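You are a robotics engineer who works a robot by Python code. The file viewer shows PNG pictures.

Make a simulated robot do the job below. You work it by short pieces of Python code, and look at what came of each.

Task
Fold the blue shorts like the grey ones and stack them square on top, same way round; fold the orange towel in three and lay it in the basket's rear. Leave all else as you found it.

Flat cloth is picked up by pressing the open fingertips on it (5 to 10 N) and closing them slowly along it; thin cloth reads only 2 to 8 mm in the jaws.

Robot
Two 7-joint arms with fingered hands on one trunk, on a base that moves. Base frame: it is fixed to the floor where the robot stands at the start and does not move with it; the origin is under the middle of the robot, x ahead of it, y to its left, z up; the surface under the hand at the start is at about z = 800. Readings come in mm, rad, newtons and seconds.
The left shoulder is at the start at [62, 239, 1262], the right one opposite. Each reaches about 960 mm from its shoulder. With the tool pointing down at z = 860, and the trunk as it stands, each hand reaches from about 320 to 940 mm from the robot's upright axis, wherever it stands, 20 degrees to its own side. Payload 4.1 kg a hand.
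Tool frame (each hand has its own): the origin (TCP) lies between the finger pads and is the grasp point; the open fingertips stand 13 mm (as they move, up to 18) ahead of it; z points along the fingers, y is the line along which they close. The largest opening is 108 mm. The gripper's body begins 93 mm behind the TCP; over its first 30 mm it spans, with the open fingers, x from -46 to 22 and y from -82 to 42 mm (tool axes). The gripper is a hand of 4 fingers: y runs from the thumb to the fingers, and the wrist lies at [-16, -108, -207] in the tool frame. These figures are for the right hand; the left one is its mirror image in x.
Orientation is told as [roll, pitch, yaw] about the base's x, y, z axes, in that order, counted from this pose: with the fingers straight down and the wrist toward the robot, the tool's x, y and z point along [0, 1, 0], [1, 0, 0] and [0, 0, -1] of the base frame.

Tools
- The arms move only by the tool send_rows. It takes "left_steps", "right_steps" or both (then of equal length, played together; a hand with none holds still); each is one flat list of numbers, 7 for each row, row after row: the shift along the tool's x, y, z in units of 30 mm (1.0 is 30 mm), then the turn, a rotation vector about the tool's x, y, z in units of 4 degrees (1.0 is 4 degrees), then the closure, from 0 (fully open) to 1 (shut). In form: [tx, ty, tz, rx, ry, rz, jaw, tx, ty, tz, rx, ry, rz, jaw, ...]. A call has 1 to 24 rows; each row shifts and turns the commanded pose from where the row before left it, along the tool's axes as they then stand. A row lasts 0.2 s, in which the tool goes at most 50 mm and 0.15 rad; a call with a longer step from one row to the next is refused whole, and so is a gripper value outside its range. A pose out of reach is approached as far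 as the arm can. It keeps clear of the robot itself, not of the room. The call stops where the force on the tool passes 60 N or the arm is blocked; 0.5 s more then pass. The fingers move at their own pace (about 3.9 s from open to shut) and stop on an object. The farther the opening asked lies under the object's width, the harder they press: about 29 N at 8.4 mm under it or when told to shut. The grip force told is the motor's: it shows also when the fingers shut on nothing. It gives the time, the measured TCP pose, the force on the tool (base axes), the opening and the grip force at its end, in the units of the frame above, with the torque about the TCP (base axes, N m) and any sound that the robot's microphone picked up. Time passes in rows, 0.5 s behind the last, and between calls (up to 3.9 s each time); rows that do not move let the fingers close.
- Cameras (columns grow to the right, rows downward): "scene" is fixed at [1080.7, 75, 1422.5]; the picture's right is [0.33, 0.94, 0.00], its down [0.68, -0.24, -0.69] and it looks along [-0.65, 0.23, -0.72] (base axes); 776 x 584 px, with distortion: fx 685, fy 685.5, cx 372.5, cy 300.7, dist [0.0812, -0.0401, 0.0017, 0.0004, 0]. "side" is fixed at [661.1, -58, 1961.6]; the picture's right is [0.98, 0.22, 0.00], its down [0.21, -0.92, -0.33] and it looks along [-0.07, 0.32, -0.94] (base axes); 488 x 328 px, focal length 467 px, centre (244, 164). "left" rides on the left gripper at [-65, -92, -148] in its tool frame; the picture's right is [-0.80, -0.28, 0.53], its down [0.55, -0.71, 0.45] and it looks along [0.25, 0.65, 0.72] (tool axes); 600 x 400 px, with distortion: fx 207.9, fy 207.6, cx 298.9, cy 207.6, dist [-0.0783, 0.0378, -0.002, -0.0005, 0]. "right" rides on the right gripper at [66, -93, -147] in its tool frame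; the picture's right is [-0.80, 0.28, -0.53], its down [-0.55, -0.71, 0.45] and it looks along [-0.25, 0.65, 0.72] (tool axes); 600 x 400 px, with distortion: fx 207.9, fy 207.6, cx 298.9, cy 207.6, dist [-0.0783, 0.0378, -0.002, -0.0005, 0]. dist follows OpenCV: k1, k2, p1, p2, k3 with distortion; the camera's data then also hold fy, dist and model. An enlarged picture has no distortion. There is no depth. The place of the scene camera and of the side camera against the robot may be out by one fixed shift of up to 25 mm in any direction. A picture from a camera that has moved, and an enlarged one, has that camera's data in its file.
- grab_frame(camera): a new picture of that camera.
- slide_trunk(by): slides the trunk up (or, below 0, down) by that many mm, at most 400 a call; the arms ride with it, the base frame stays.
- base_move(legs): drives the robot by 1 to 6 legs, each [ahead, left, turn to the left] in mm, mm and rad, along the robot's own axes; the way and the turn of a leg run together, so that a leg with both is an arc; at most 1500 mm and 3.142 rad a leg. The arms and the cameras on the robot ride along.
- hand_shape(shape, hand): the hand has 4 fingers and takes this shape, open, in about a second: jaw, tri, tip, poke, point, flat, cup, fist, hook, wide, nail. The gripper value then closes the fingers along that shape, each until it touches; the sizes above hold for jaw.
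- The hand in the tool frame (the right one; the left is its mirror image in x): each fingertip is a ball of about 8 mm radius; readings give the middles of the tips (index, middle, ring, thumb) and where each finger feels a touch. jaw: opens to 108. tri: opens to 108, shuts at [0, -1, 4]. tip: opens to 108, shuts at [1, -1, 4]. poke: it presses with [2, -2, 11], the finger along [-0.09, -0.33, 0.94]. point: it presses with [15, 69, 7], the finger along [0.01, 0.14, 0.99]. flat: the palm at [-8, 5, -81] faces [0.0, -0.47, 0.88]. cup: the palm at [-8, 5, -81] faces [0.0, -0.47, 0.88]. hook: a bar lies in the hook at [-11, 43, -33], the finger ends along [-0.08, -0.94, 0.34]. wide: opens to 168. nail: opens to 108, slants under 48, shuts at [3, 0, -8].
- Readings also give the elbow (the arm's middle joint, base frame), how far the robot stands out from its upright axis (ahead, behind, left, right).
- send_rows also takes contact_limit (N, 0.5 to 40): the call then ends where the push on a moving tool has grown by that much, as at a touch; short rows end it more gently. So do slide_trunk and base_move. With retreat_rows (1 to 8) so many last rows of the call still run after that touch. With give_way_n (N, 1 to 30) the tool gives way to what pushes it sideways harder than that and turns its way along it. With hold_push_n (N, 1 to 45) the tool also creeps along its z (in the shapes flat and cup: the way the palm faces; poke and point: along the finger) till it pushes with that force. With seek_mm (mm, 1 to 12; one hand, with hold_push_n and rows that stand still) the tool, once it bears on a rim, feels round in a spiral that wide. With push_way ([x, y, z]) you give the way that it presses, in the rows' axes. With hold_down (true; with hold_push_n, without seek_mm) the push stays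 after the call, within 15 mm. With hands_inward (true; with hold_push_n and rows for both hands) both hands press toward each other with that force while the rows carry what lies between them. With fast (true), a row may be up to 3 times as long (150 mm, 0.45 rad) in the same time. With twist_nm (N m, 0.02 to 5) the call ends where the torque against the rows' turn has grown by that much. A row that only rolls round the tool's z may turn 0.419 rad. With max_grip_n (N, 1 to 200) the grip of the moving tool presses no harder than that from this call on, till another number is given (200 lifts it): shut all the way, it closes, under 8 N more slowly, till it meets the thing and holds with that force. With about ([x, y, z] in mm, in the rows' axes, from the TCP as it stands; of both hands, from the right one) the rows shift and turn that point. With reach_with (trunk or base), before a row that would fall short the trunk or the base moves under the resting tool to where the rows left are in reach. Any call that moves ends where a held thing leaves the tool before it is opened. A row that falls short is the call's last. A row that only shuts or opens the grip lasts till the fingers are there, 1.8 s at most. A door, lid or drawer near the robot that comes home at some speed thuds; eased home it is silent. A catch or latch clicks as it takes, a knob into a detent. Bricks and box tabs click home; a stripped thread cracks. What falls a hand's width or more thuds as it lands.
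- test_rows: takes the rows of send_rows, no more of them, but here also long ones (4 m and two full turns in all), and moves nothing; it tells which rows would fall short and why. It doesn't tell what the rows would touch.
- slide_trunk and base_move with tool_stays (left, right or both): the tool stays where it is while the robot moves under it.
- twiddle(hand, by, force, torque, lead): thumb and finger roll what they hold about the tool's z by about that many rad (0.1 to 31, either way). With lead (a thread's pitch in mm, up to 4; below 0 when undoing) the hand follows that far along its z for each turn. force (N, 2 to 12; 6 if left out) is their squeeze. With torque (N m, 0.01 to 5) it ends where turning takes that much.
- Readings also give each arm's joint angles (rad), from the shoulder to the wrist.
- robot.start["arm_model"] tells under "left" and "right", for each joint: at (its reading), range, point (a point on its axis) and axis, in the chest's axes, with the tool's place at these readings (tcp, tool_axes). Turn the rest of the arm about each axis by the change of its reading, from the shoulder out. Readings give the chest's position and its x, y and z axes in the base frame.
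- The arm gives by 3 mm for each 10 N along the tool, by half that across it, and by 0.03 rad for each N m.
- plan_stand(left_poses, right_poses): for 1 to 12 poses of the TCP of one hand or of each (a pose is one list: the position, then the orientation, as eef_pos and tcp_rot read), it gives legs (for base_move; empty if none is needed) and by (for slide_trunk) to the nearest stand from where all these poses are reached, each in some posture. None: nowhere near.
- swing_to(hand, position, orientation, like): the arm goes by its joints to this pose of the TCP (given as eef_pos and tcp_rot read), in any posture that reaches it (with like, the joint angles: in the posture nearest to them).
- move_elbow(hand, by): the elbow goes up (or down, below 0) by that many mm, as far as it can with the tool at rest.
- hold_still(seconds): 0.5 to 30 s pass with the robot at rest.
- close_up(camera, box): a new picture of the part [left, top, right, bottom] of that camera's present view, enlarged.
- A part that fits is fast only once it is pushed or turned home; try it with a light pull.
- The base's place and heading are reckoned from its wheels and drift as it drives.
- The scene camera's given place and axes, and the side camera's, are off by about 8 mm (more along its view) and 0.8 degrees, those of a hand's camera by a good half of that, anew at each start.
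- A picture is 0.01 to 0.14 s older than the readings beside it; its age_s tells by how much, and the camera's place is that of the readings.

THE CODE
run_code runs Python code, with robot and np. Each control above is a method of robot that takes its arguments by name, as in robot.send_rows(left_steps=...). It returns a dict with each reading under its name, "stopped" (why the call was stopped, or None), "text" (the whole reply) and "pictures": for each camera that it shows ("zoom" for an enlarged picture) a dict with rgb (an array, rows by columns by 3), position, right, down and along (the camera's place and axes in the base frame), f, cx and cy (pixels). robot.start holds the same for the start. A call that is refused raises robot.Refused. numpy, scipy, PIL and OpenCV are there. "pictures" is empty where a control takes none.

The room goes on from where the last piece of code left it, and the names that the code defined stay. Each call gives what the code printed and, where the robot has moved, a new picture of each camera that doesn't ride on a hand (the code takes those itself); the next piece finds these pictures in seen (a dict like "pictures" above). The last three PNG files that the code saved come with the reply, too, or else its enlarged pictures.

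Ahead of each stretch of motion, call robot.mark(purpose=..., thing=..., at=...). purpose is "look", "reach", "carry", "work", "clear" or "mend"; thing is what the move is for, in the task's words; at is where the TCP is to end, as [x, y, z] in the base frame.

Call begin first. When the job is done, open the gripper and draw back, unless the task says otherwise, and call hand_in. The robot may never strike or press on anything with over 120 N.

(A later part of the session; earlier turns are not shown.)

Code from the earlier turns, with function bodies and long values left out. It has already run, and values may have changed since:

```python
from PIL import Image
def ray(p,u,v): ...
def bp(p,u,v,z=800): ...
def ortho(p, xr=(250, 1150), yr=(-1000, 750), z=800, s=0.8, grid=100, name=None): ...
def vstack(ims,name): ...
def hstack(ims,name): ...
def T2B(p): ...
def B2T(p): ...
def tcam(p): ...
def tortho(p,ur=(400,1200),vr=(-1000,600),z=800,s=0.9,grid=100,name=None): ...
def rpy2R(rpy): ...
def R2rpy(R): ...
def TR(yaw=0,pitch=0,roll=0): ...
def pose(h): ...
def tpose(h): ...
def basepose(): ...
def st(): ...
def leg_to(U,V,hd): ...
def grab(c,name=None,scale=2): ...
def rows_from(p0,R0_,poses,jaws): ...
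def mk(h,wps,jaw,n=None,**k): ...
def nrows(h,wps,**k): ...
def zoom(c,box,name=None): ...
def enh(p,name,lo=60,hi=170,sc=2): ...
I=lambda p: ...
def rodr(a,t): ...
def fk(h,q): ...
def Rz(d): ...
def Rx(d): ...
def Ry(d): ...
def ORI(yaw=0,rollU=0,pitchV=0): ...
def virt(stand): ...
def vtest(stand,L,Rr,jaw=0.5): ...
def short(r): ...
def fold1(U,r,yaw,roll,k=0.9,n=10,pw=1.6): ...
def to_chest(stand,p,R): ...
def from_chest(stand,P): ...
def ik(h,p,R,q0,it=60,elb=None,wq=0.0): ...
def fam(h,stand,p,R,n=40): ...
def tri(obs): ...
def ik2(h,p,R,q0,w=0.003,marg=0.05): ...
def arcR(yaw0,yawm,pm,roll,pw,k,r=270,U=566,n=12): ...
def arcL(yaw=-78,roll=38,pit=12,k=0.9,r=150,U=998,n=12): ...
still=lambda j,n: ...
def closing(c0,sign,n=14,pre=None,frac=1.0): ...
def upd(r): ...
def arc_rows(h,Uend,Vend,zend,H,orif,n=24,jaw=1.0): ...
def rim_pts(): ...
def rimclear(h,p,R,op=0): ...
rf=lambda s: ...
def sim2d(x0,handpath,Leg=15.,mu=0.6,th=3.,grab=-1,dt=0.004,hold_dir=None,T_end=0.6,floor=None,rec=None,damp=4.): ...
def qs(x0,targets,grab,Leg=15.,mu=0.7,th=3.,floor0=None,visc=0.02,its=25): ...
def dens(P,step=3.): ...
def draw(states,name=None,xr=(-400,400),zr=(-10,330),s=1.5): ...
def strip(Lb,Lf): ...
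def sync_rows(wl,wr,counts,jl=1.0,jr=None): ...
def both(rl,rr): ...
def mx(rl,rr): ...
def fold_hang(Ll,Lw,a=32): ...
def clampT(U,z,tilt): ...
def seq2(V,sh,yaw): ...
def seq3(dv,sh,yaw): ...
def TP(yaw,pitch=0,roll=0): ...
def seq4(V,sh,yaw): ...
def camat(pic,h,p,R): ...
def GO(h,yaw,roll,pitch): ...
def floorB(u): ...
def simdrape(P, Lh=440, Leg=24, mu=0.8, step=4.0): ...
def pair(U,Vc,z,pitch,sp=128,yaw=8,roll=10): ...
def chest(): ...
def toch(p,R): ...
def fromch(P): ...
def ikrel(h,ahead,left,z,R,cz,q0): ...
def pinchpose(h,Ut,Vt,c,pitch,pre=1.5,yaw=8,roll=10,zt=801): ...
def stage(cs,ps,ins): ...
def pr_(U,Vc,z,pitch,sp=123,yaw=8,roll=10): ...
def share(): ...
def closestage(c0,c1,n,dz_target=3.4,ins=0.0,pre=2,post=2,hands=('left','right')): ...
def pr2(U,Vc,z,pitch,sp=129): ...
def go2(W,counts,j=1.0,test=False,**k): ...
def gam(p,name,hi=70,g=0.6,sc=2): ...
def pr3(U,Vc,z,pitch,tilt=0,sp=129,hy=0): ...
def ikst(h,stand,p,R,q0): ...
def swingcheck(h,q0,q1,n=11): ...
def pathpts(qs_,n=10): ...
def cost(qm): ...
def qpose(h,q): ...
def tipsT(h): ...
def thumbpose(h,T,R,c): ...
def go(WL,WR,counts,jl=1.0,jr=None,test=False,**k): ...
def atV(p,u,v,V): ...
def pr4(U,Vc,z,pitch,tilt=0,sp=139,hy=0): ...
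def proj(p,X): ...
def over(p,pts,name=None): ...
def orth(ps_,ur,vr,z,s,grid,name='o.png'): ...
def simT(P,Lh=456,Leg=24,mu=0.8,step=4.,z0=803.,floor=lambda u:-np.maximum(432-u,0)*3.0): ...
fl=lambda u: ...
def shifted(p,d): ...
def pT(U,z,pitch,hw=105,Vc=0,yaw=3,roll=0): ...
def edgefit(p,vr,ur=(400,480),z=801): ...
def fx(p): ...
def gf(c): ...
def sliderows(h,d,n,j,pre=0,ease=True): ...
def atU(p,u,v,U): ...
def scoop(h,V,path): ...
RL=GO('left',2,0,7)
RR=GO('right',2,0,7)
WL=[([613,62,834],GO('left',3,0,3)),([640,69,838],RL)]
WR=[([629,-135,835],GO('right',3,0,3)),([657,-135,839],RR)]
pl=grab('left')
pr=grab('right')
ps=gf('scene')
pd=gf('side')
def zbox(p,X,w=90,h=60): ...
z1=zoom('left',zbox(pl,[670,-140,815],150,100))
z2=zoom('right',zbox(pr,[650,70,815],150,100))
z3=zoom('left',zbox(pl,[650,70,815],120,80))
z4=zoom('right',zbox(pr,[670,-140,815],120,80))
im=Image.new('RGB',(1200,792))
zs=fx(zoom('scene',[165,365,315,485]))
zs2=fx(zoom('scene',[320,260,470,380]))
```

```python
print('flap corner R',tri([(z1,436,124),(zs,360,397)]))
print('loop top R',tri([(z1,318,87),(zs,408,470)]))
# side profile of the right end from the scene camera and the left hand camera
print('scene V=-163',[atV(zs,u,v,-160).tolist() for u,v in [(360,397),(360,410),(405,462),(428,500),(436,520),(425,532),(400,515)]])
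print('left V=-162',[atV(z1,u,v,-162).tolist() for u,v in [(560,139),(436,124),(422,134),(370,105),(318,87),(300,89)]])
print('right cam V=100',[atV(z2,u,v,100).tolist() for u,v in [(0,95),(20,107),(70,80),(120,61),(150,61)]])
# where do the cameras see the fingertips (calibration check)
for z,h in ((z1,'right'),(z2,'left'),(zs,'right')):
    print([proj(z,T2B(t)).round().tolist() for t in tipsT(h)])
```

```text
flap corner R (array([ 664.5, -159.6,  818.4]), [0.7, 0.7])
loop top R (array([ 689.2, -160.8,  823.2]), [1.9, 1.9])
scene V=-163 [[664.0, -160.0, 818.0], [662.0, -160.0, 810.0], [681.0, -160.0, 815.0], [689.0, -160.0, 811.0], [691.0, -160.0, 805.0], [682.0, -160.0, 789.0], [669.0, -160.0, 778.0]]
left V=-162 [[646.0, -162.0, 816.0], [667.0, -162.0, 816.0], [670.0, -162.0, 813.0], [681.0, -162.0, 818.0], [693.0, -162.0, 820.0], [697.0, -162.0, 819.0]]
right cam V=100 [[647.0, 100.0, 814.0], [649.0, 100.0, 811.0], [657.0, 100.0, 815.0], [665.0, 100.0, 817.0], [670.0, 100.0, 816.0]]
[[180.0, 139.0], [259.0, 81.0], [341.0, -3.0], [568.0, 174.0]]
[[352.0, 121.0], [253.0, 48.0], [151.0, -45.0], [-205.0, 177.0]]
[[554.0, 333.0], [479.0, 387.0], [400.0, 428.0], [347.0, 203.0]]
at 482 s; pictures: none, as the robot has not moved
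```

```python
def peel(h,T,cs,dz,yaw=2):
    out=[]
    for c in cs:
        y=max(8+54*(1-c),10); pt=np.degrees(np.arcsin((dz+1.2)/(2*y)))
        out.append(thumbpose(h,T,GO(h,yaw,0,pt),c))
    return out
TLt=[607,74,816.3]; TRt=[623,-139,817.8]
WL=peel('left',[607,74,826],[0.70],2.5)+peel('left',TLt,[0.70,0.70,0.86],2.5)
WR=peel('right',[623,-139,827.5],[0.70],2.5)+peel('right',TRt,[0.70,0.70,0.86],2.5)
robot.mark(purpose='reach',thing='orange towel',at=T2B([616,74,821]).tolist())
r=go(WL,WR,[3,2,1,5],jl=[0.58,0.70,0.70,0.70,0.86])
share()
def look4():
    global pl,pr,ps,pd,z1,z2,zs,zs2
    pl=grab('left'); pr=grab('right'); ps=gf('scene'); pd=gf('side')
    L=B2T(pose('left')[0]); Rr=B2T(pose('right')[0])
    z1=zoom('left',zbox(pl,Rr+[15,0,-5],180,120)); z2=zoom('right',zbox(pr,L+[15,0,-5],180,120))
    z3=zoom('left',zbox(pl,L+[15,-10,-5],120,80)); z4=zoom('right',zbox(pr,Rr+[15,10,-5],120,80))
    im=Image.new('RGB',(1200,792))
    for k,z in enumerate((z1,z2,z3,z4)): im.paste(I(z),((k%2)*600,(k//2)*396))
    im.save('a.png')
    zs=fx(zoom('scene',[160,245,470,480],'b.png'))
look4()
```

```text
[(6, np.float64(1.0)), (6, np.float64(0.9))] every row is in reach
t 484.2 stopped None base (array([ -5.8, -46.5]), np.float64(-3.64)) chest z 1299.5 out [710.0, 290.0, 440.0, 400.0]
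left [623.1  73.8 820.8] [ 0.4 -7.  -2. ] F [-0.4  0.1  0.5] open 16.5 grip 8.8 elbow [230. 305. 966.] q [0.314, 0.412, -0.726, 1.756, -0.091, -1.201, 0.939]
right [ 637.9 -138.6  823.1] [-0.3 -6.7  2. ] F [0.2 0.9 1.8] open 16.2 grip 8.1 elbow [ 258. -389.  990.] q [0.517, 0.344, -0.93, 1.606, -0.033, -1.182, 1.047]
left F [-0.4  0.1  0.5] T [ 0.06 -0.07  0.11] cop U 141 tips [[634.9, 65.6, 820.0], [638.9, 83.1, 820.7], [635.7, 101.5, 821.4], [615.7, 72.0, 820.3]] touch [False, False, False, False]
right F [0.2 0.9 1.8] T [-0.13 -0.01 -0.05] cop U 6 tips [[650.8, -131.0, 821.3], [653.3, -147.9, 821.5], [650.6, -165.3, 823.7], [632.3, -137.2, 823.0]] touch [False, False, False, False]
at 484 s; pictures: scene, side, a.png, b.png
```

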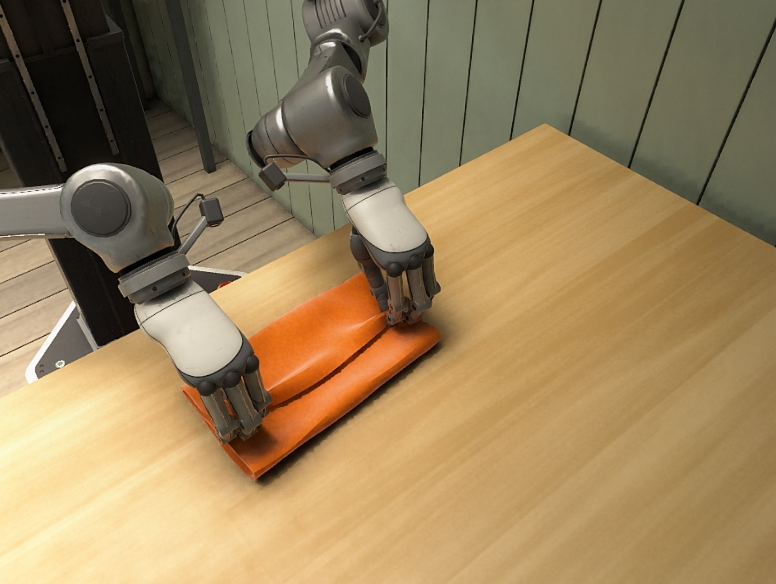

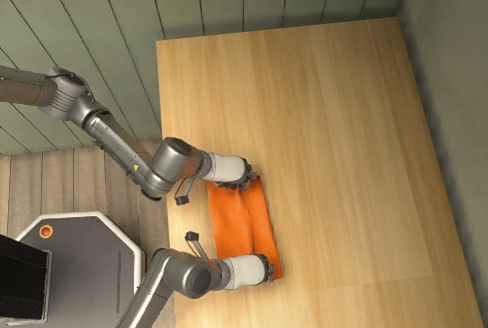

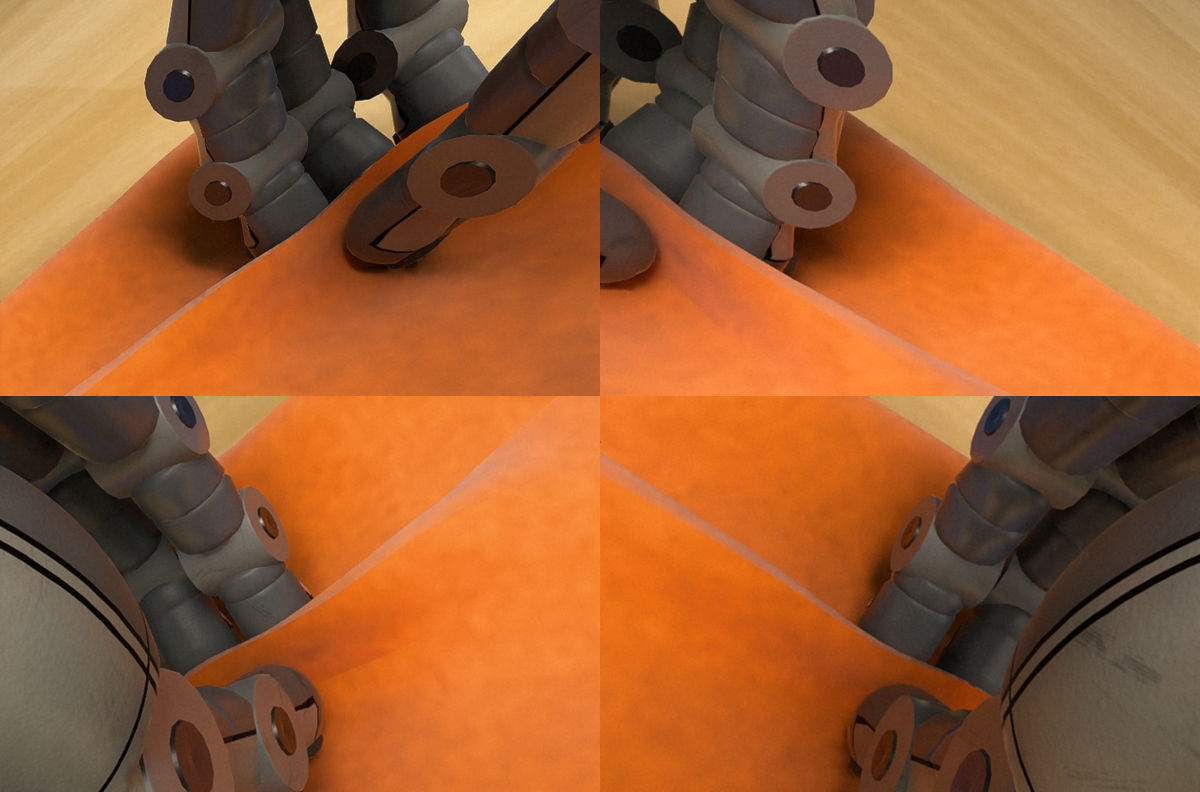

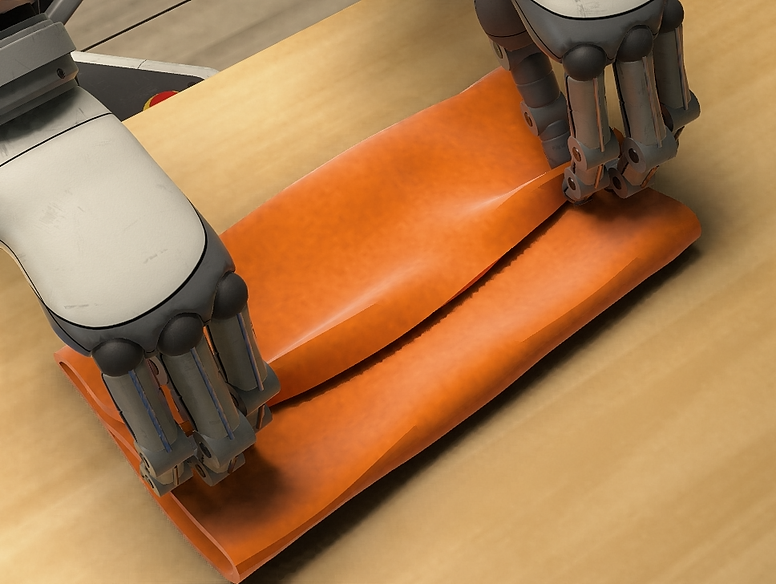

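```python
orth([pl,pr],(480,760),(-230,170),810,1.7,50,'c.png')
robot.mark(purpose='work',thing='orange towel',at=T2B([648,75,840]).tolist())
WL=[([623,74,821],GO('left',2,0,7)),([626,74,836],GO('left',2,0,0)),([648,75.5,840],GO('left',2,0,-14))]
WR=[([638,-138.5,823],GO('right',2,0,7)),([641,-138.5,838],GO('right',2,0,0)),([664,-137,842],GO('right',2,0,-14))]
r=go(WL,WR,[3,3,5],jl=[0.9,1,1,1],max_grip_n=10)
look4()
orth([pl,pr],(480,760),(-230,170),810,1.7,50)
vstack([Image.open('c.png'),Image.open('o.png')],'o.png')
```

```text
[(7, np.float64(2.8)), (7, np.float64(2.8))] every row is in reach
t 487.2 stopped None base (array([ -5.8, -46.5]), np.float64(-3.64)) chest z 1299.4 out [740.0, 290.0, 430.0, 370.0]
left [647.   74.8 840. ] [-0.7 14.  -2.4] F [-0.3  2.  -1.6] open 5.9 grip 9.7 elbow [ 313.  285. 1008.] q [0.543, 0.4, -0.644, 1.618, 0.374, -1.487, 0.792]
right [ 663.7 -136.9  842. ] [ 0.8 13.8  1.9] F [-1.3  0.1  0.7] open 11.3 grip 10.3 elbow [ 330. -357. 1039.] q [0.733, 0.286, -0.829, 1.421, 0.433, -1.401, 0.857]
at 487 s; pictures: scene, side, a.png, b.png, o.png
```

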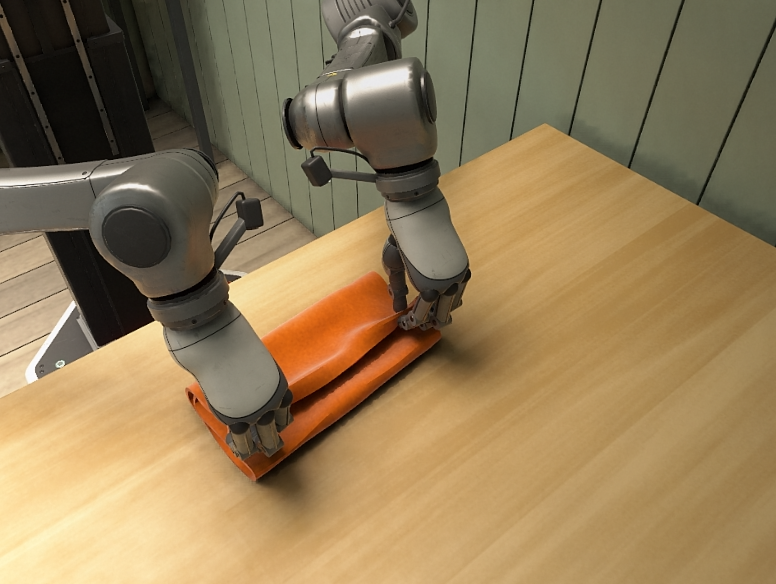

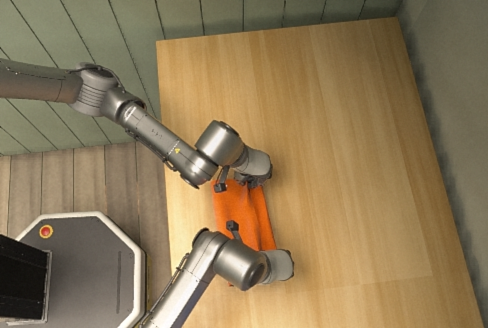

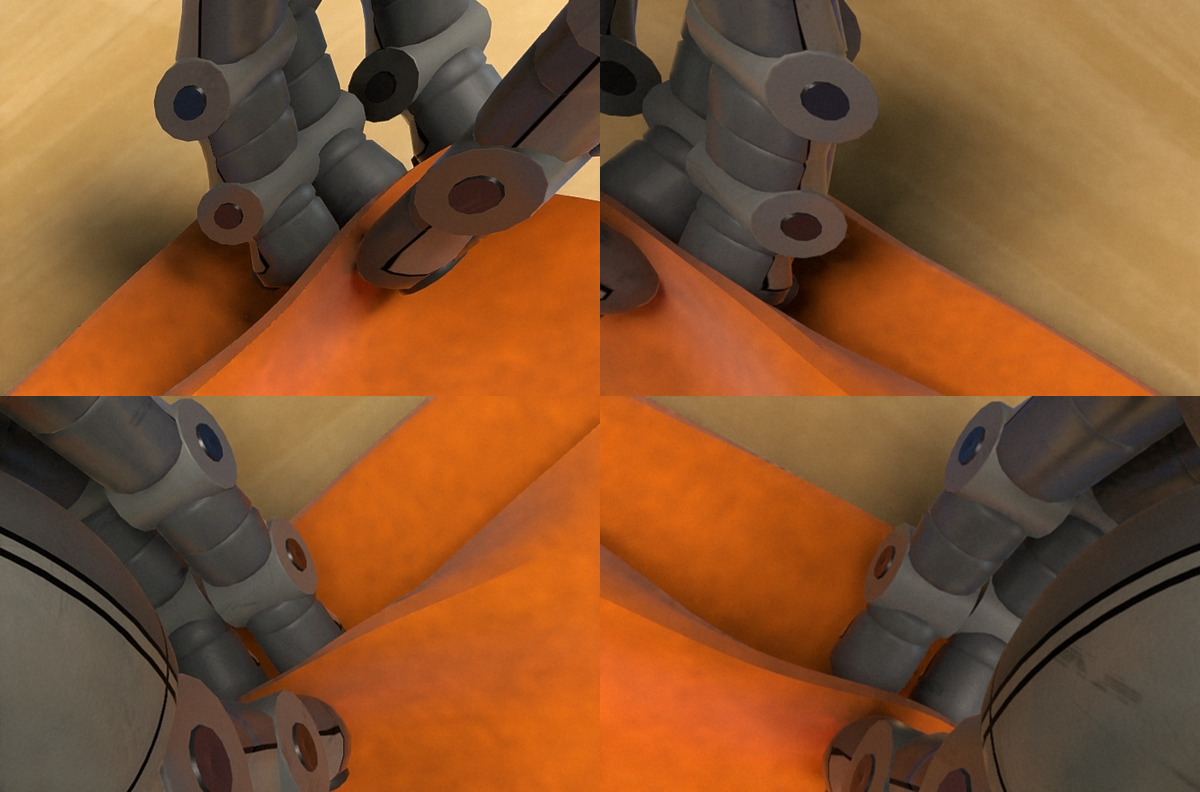

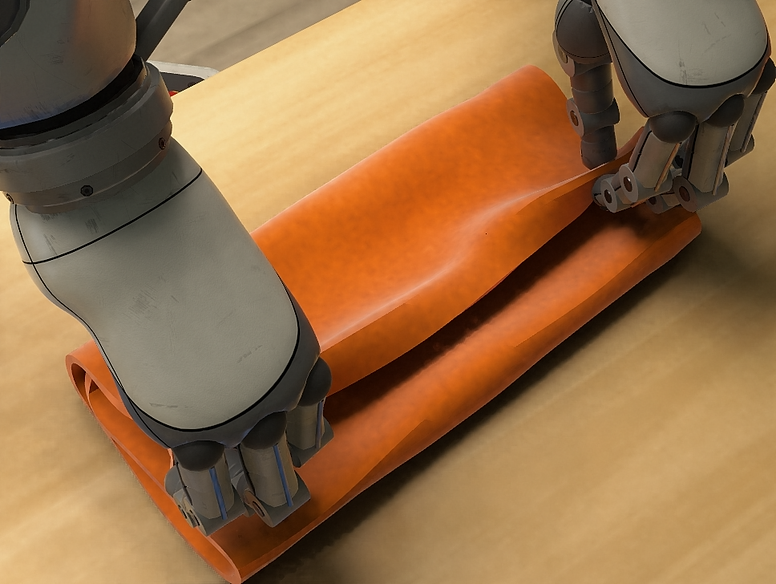

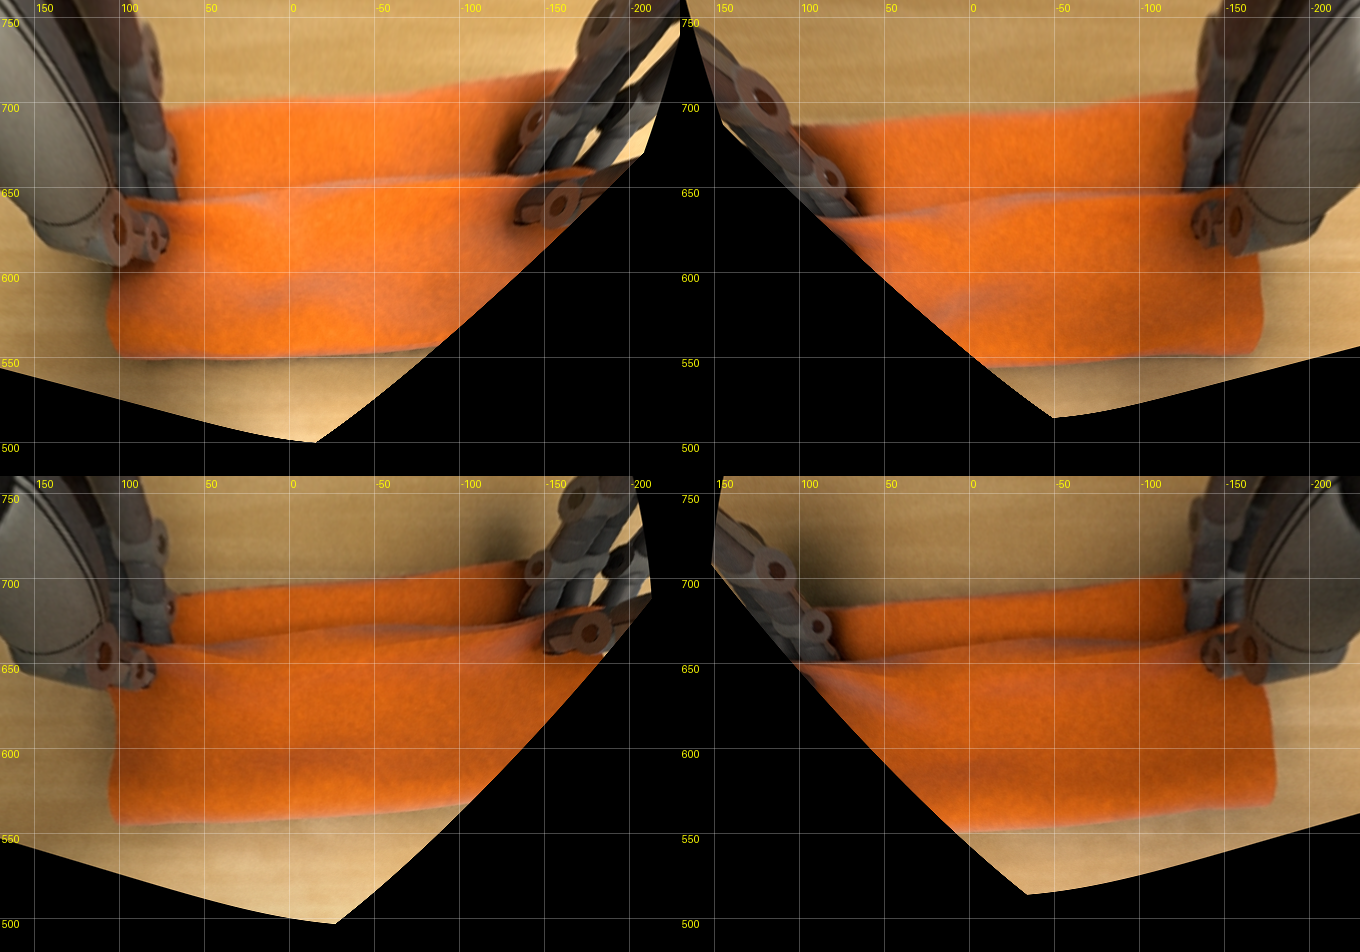

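```python
zs=fx(zoom('scene',[170,370,280,490],'b.png'))
for V in (-168,):
    pass
print(zs['rgb'].shape)
```

```text
(584, 776, 3)
at 487 s; pictures: b.png
```

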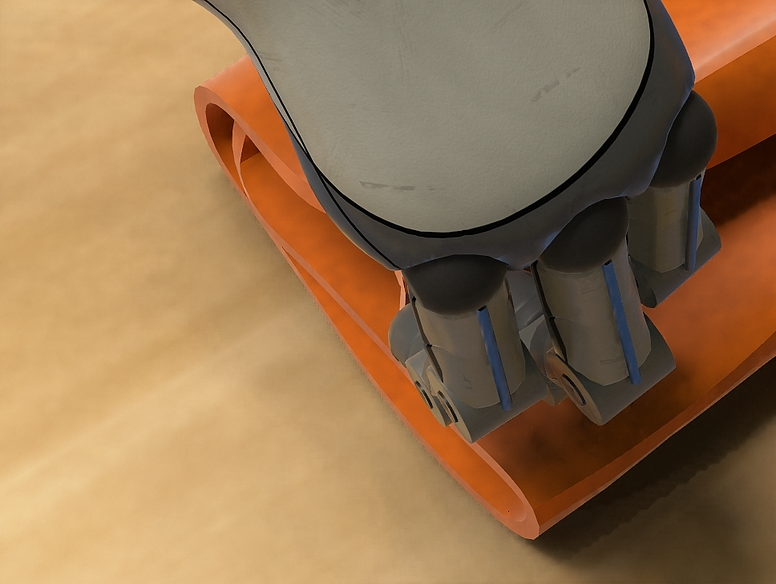

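```python
robot.mark(purpose='clear',thing='orange towel',at=T2B([650,68,852]).tolist())
WL=[([657,75,842],GO('left',2,0,-8)),([660,73,850],GO('left',2,0,0)),([642,66,853],GO('left',3,0,1))]
WR=[([675,-136,844],GO('right',2,0,-8)),([677,-136,852],GO('right',2,0,0)),([658,-136,854],GO('right',3,0,1))]
r=go(WL,WR,[4,4,3],jl=[0.95,0.76,0.58,0.58],jr=[0.90,0.72,0.58,0.58])
look4()
orth([pl,pr],(480,760),(-230,170),816,1.7,50)
```

```text
[(9, np.float64(2.0)), (9, np.float64(2.0))] every row is in reach
t 489.9 stopped None base (array([ -5.8, -46.5]), np.float64(-3.64)) chest z 1300.0 out [740.0, 290.0, 440.0, 400.0]
left [642.5  66.6 852.2] [-0.1 -1.  -2.8] F [-0.5  1.  -1.6] open 44.5 grip 0.0 elbow [272. 297. 986.] q [0.428, 0.41, -0.691, 1.756, 0.098, -1.337, 0.871]
right [ 658.8 -136.3  853.5] [-0.1 -0.6  3.2] F [-0.  -0.4  0.8] open 43.3 grip 0.0 elbow [ 296. -382. 1015.] q [0.625, 0.339, -0.887, 1.587, 0.169, -1.283, 0.951]
at 490 s; pictures: scene, side, a.png, b.png, o.png
```

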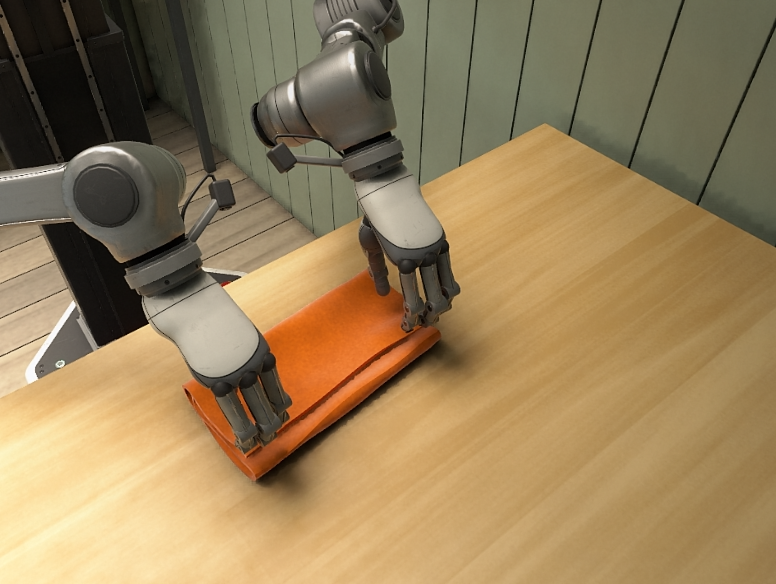

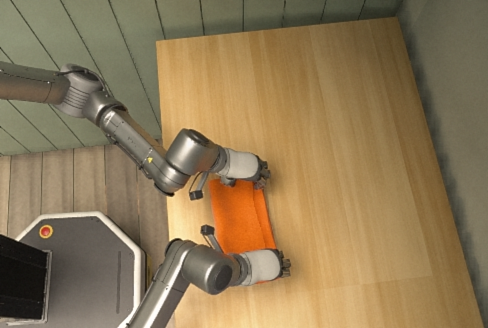

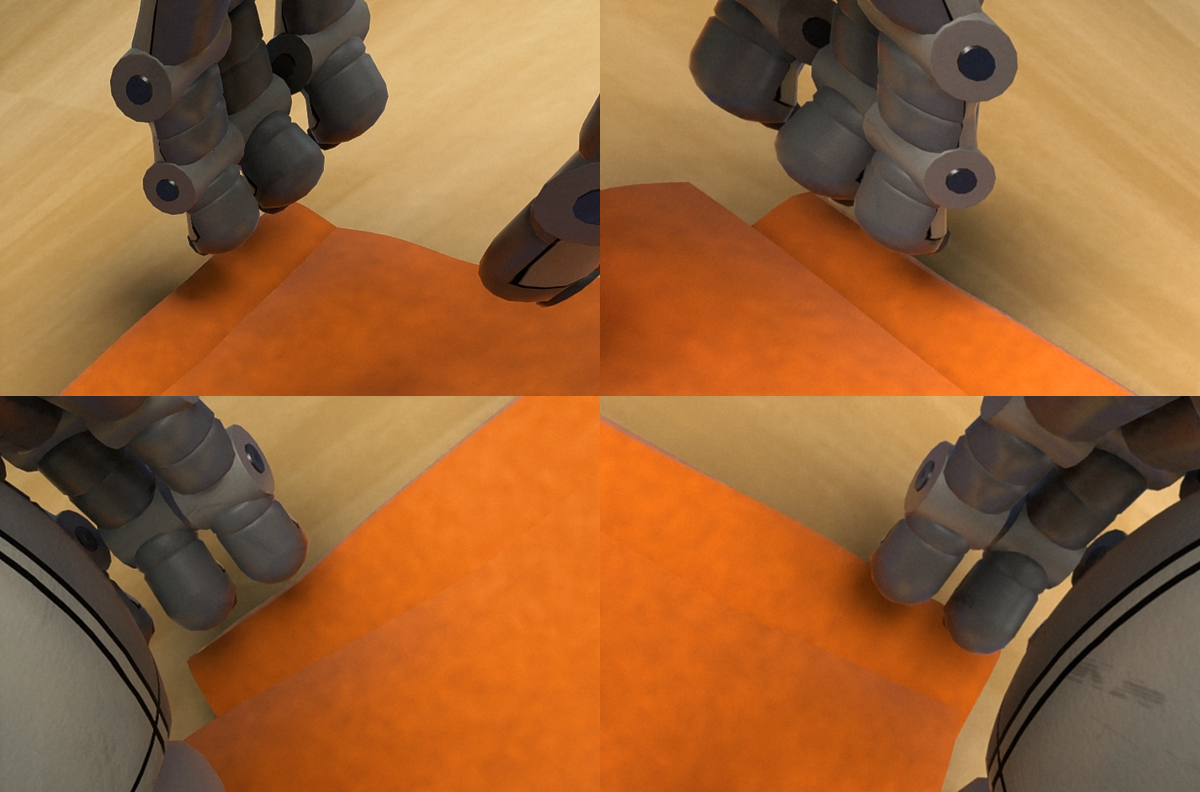

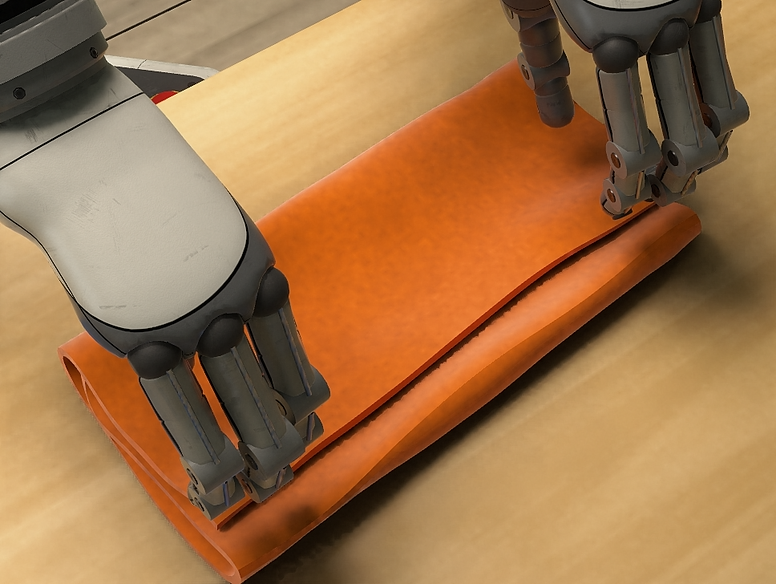

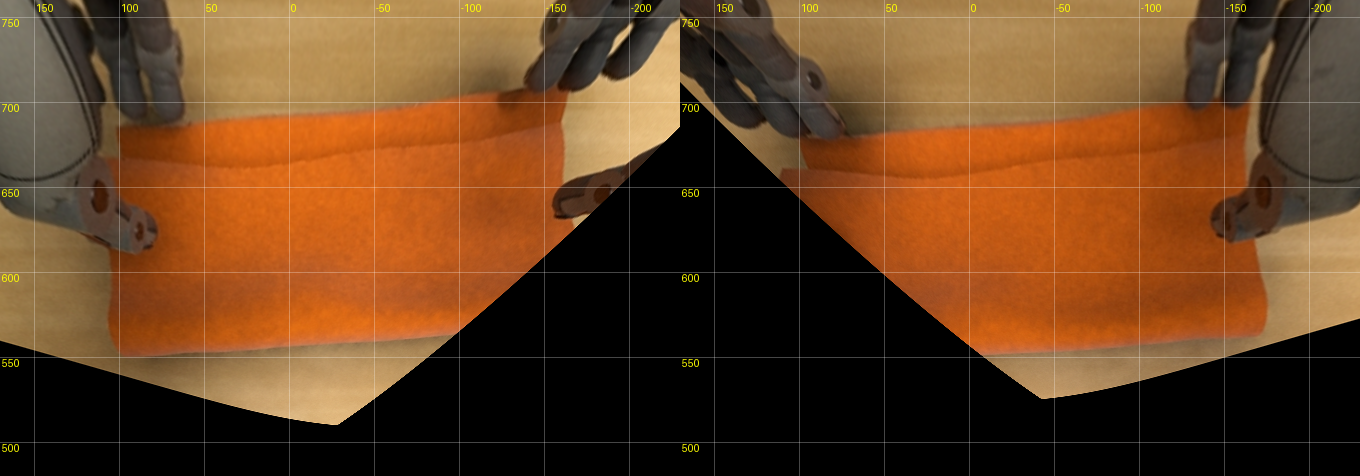

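```python
robot.mark(purpose='carry',thing='orange towel',at=T2B([481,62,821]).tolist())
WL=[([635,62,832],GO('left',1,0,1)),([634,62,821],GO('left',1,0,1)),([634,62,821],GO('left',1,0,1)),([481,60,821],GO('left',5,0,1))]
WR=[([651,-136,833],GO('right',5,0,1)),([650,-136,822.3],GO('right',5,0,1)),([650,-136,822.3],GO('right',5,0,1)),([482,-138.5,822.3],GO('right',1,0,1))]
r=go(WL,WR,[2,2,1,13],jl=0.58)
share()
pl=grab('left'); pr=grab('right'); ps=gf('scene'); pd=gf('side')
zs=fx(zoom('scene',[90,190,410,430],'b.png'))
orth([pl,pr],(360,620),(-230,170),814,1.7,50)
```

```text
[(22, np.float64(0.9)), (24, np.float64(0.9))] every row is in reach
t 494.0 stopped None base (array([ -5.8, -46.5]), np.float64(-3.64)) chest z 1299.4 out [560.0, 290.0, 460.0, 440.0]
left [480.9  60.1 822.3] [ 0. -1. -5.] F [-0.5  1.2  0.5] open 46.9 grip 0.1 elbow [150. 329. 950.] q [0.112, 0.454, -0.833, 2.091, -0.147, -1.401, 0.942]
right [ 482.1 -138.5  823. ] [ 0.1 -1.5  1. ] F [0.5 0.  4.9] open 45.8 grip 0.0 elbow [ 167. -419.  957.] q [0.278, 0.408, -1.014, 2.002, -0.143, -1.445, 1.087]
left F [-0.5  1.2  0.5] T [ 0.05 -0.12  0.03] cop U 245 tips [[509.8, 48.4, 818.4], [512.2, 67.3, 818.5], [513.9, 85.4, 822.5], [450.0, 65.8, 818.7]] touch [False, False, False, False]
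right F [0.5 0.  4.9] T [ 0.02  0.22 -0.15] cop U -46 tips [[512.3, -128.8, 819.4], [512.9, -147.9, 819.1], [513.9, -165.4, 822.4], [450.6, -141.4, 819.7]] touch [False, False, False, False]
at 494 s; pictures: scene, side, b.png, o.png
```

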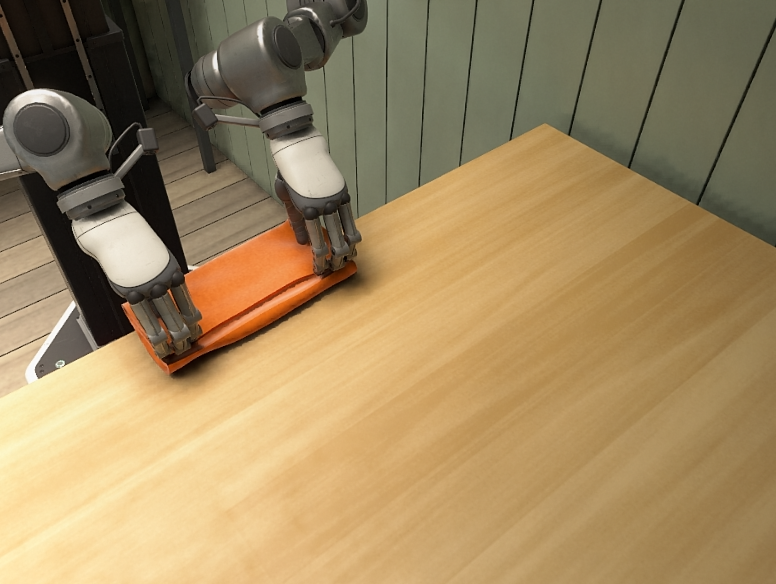

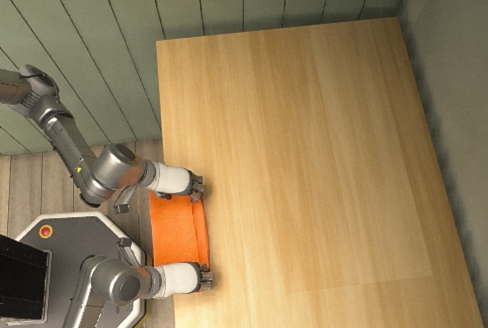

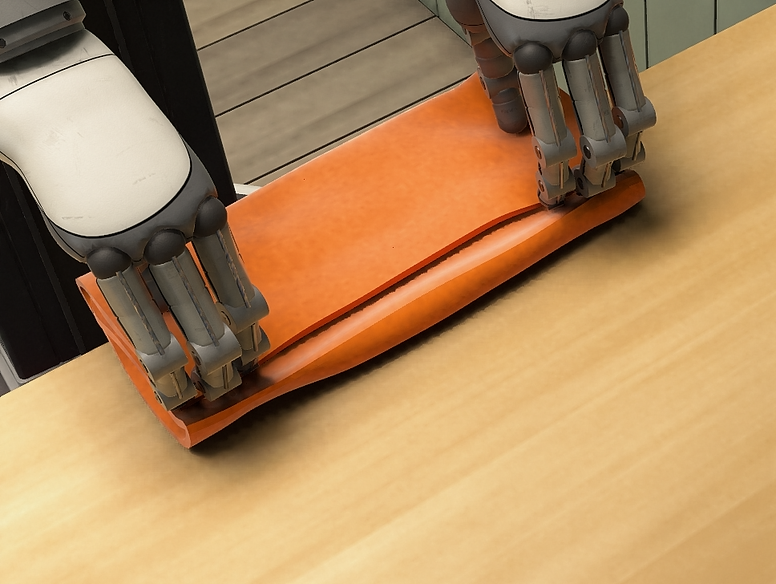

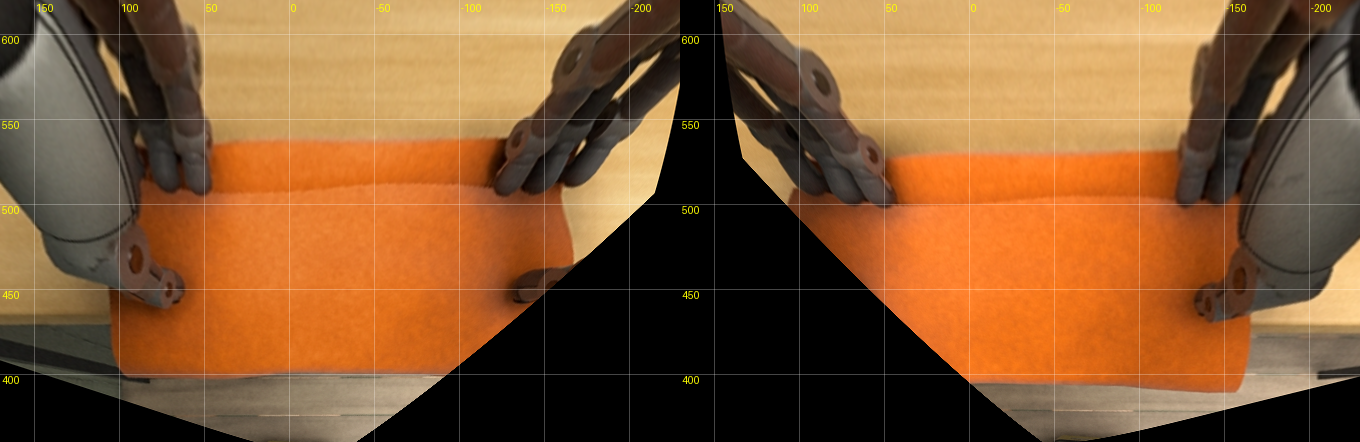

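```python
def scoop2(h,V,path,yaw=3):
    return [thumbpose(h,[u,V,z],GO(h,yaw,0,pt),c) for u,z,pt,c in path]
path=[(444,843,8,0.54),(388,848,34,0.44),(372,795,54,0.32),(392,760,60,0.28)]
WL=scoop2('left',68,path); WR=scoop2('right',-137,path)
robot.mark(purpose='reach',thing='orange towel',at=T2B([428,66,806]).tolist())
r=go(WL,WR,[3,4,4,3],jl=[0.56]+[p[3] for p in path])
print(tipsT('left').round(),tipsT('right').round())
pl=grab('left'); pr=grab('right'); ps=gf('scene'); pd=gf('side')
vstack([I(pl).resize((1200,800),Image.LANCZOS),I(pr).resize((1200,800),Image.LANCZOS)],'a.png')
zs=fx(zoom('scene',[90,190,410,430],'b.png'))
```

```text
[(19, np.float64(6.5)), (19, np.float64(6.5))] every row is in reach
t 497.5 stopped None base (array([ -5.8, -46.5]), np.float64(-3.64)) chest z 1299.5 out [460.0, 290.0, 480.0, 460.0]
left [413.5  61.1 801.3] [  5.4 -59.9  -6.5] F [0.4 1.4 1.4] open 78.1 grip 0.1 elbow [ 40. 351. 953.] q [-0.152, 0.503, -1.007, 1.55, -1.852, -1.14, 2.182]
right [ 412.9 -129.8  800.8] [ -5.3 -59.7   6.1] F [ 1.5 -0.9 -2.9] open 76.8 grip 0.2 elbow [  71. -437.  945.] q [0.058, 0.466, -1.276, 1.491, -1.695, -1.25, 2.112]
[[439.  49. 839.]
 [441.  67. 840.]
 [438.  85. 843.]
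 [393.  69. 760.]] [[ 439. -119.  838.]
 [ 440. -136.  839.]
 [ 439. -155.  842.]
 [ 392. -137.  760.]]
at 498 s; pictures: scene, side, a.png, b.png
```

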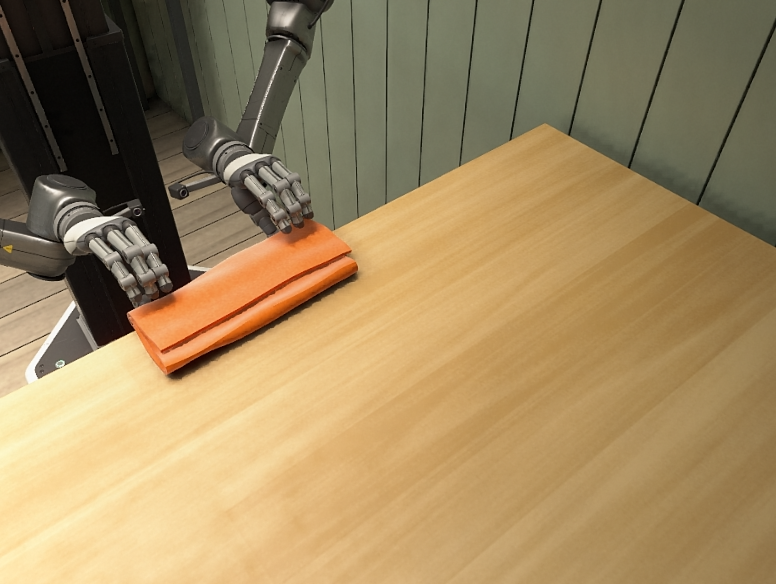

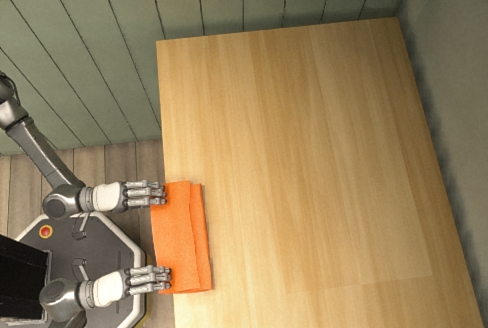

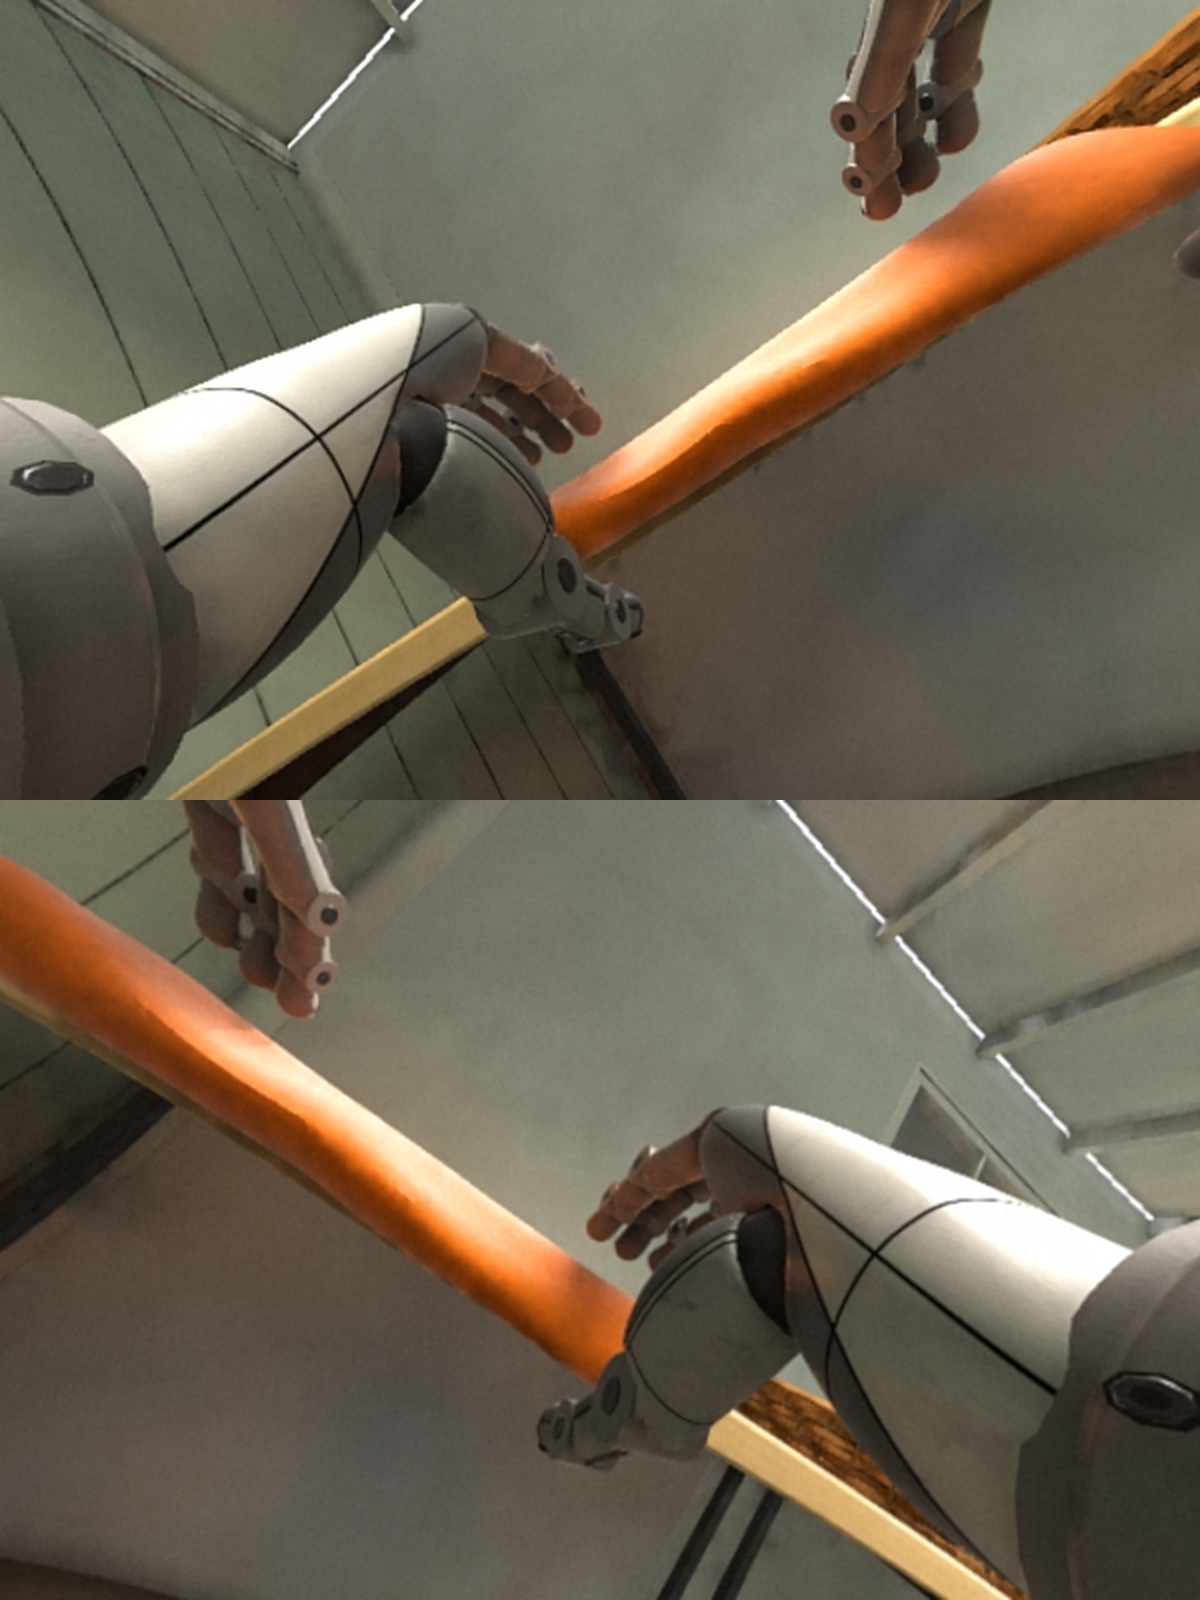

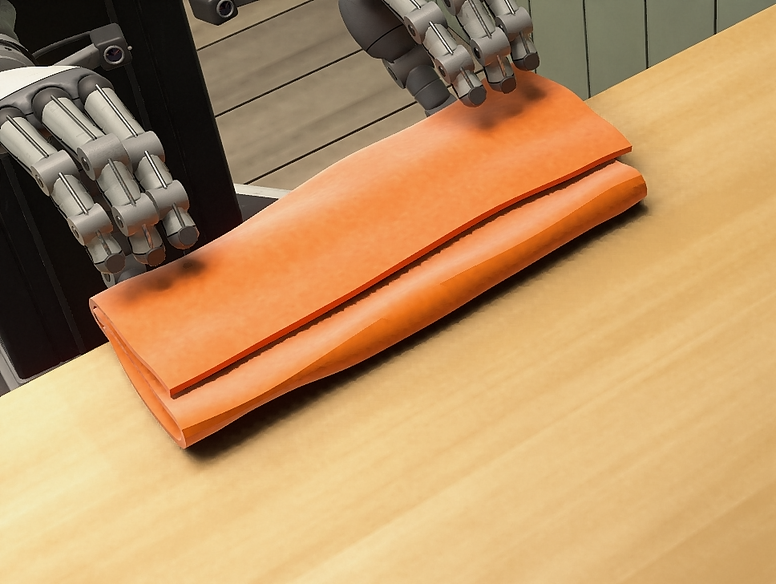

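```python
path2=[(421,763,61,0.3),(424,790,61,0.48),(425,795,60,0.68),(425,796,60,0.88),(425,796,60,0.88)]
WL=scoop2('left',68,path2); WR=scoop2('right',-137,path2)
r=go(WL,WR,[3,4,4,4,5],jl=[0.28,0.3,0.48,0.68,0.88,1.0],max_grip_n=12)
print(tipsT('left').round(),tipsT('right').round())
pl=grab('left'); pr=grab('right'); ps=gf('scene'); pd=gf('side')
vstack([I(pl).resize((1200,800),Image.LANCZOS),I(pr).resize((1200,800),Image.LANCZOS)],'a.png')
zs=fx(zoom('scene',[90,190,410,430],'b.png'))
```

```text
[(13, np.float64(0.3)), (13, np.float64(0.4))] every row is in reach
t 502.6 stopped None base (array([ -5.8, -46.5]), np.float64(-3.64)) chest z 1299.5 out [470.0, 290.0, 490.0, 470.0]
left [429.2  67.7 810.8] [  5.4 -59.8  -6. ] F [0.6 0.5 3.9] open 8.2 grip 11.4 elbow [ 47. 355. 955.] q [-0.138, 0.513, -0.984, 1.574, -1.82, -1.114, 2.159]
right [ 430.2 -136.1  811. ] [ -5.4 -60.    6.2] F [ 2.3 -0.1  1.6] open 10.7 grip 12.0 elbow [  79. -442.  948.] q [0.077, 0.48, -1.251, 1.511, -1.676, -1.222, 2.101]
[[437.  58. 817.]
 [440.  77. 819.]
 [434.  95. 817.]
 [426.  67. 801.]] [[ 439. -127.  818.]
 [ 440. -144.  820.]
 [ 435. -163.  819.]
 [ 426. -136.  800.]]
at 503 s; pictures: scene, side, a.png, b.png
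```

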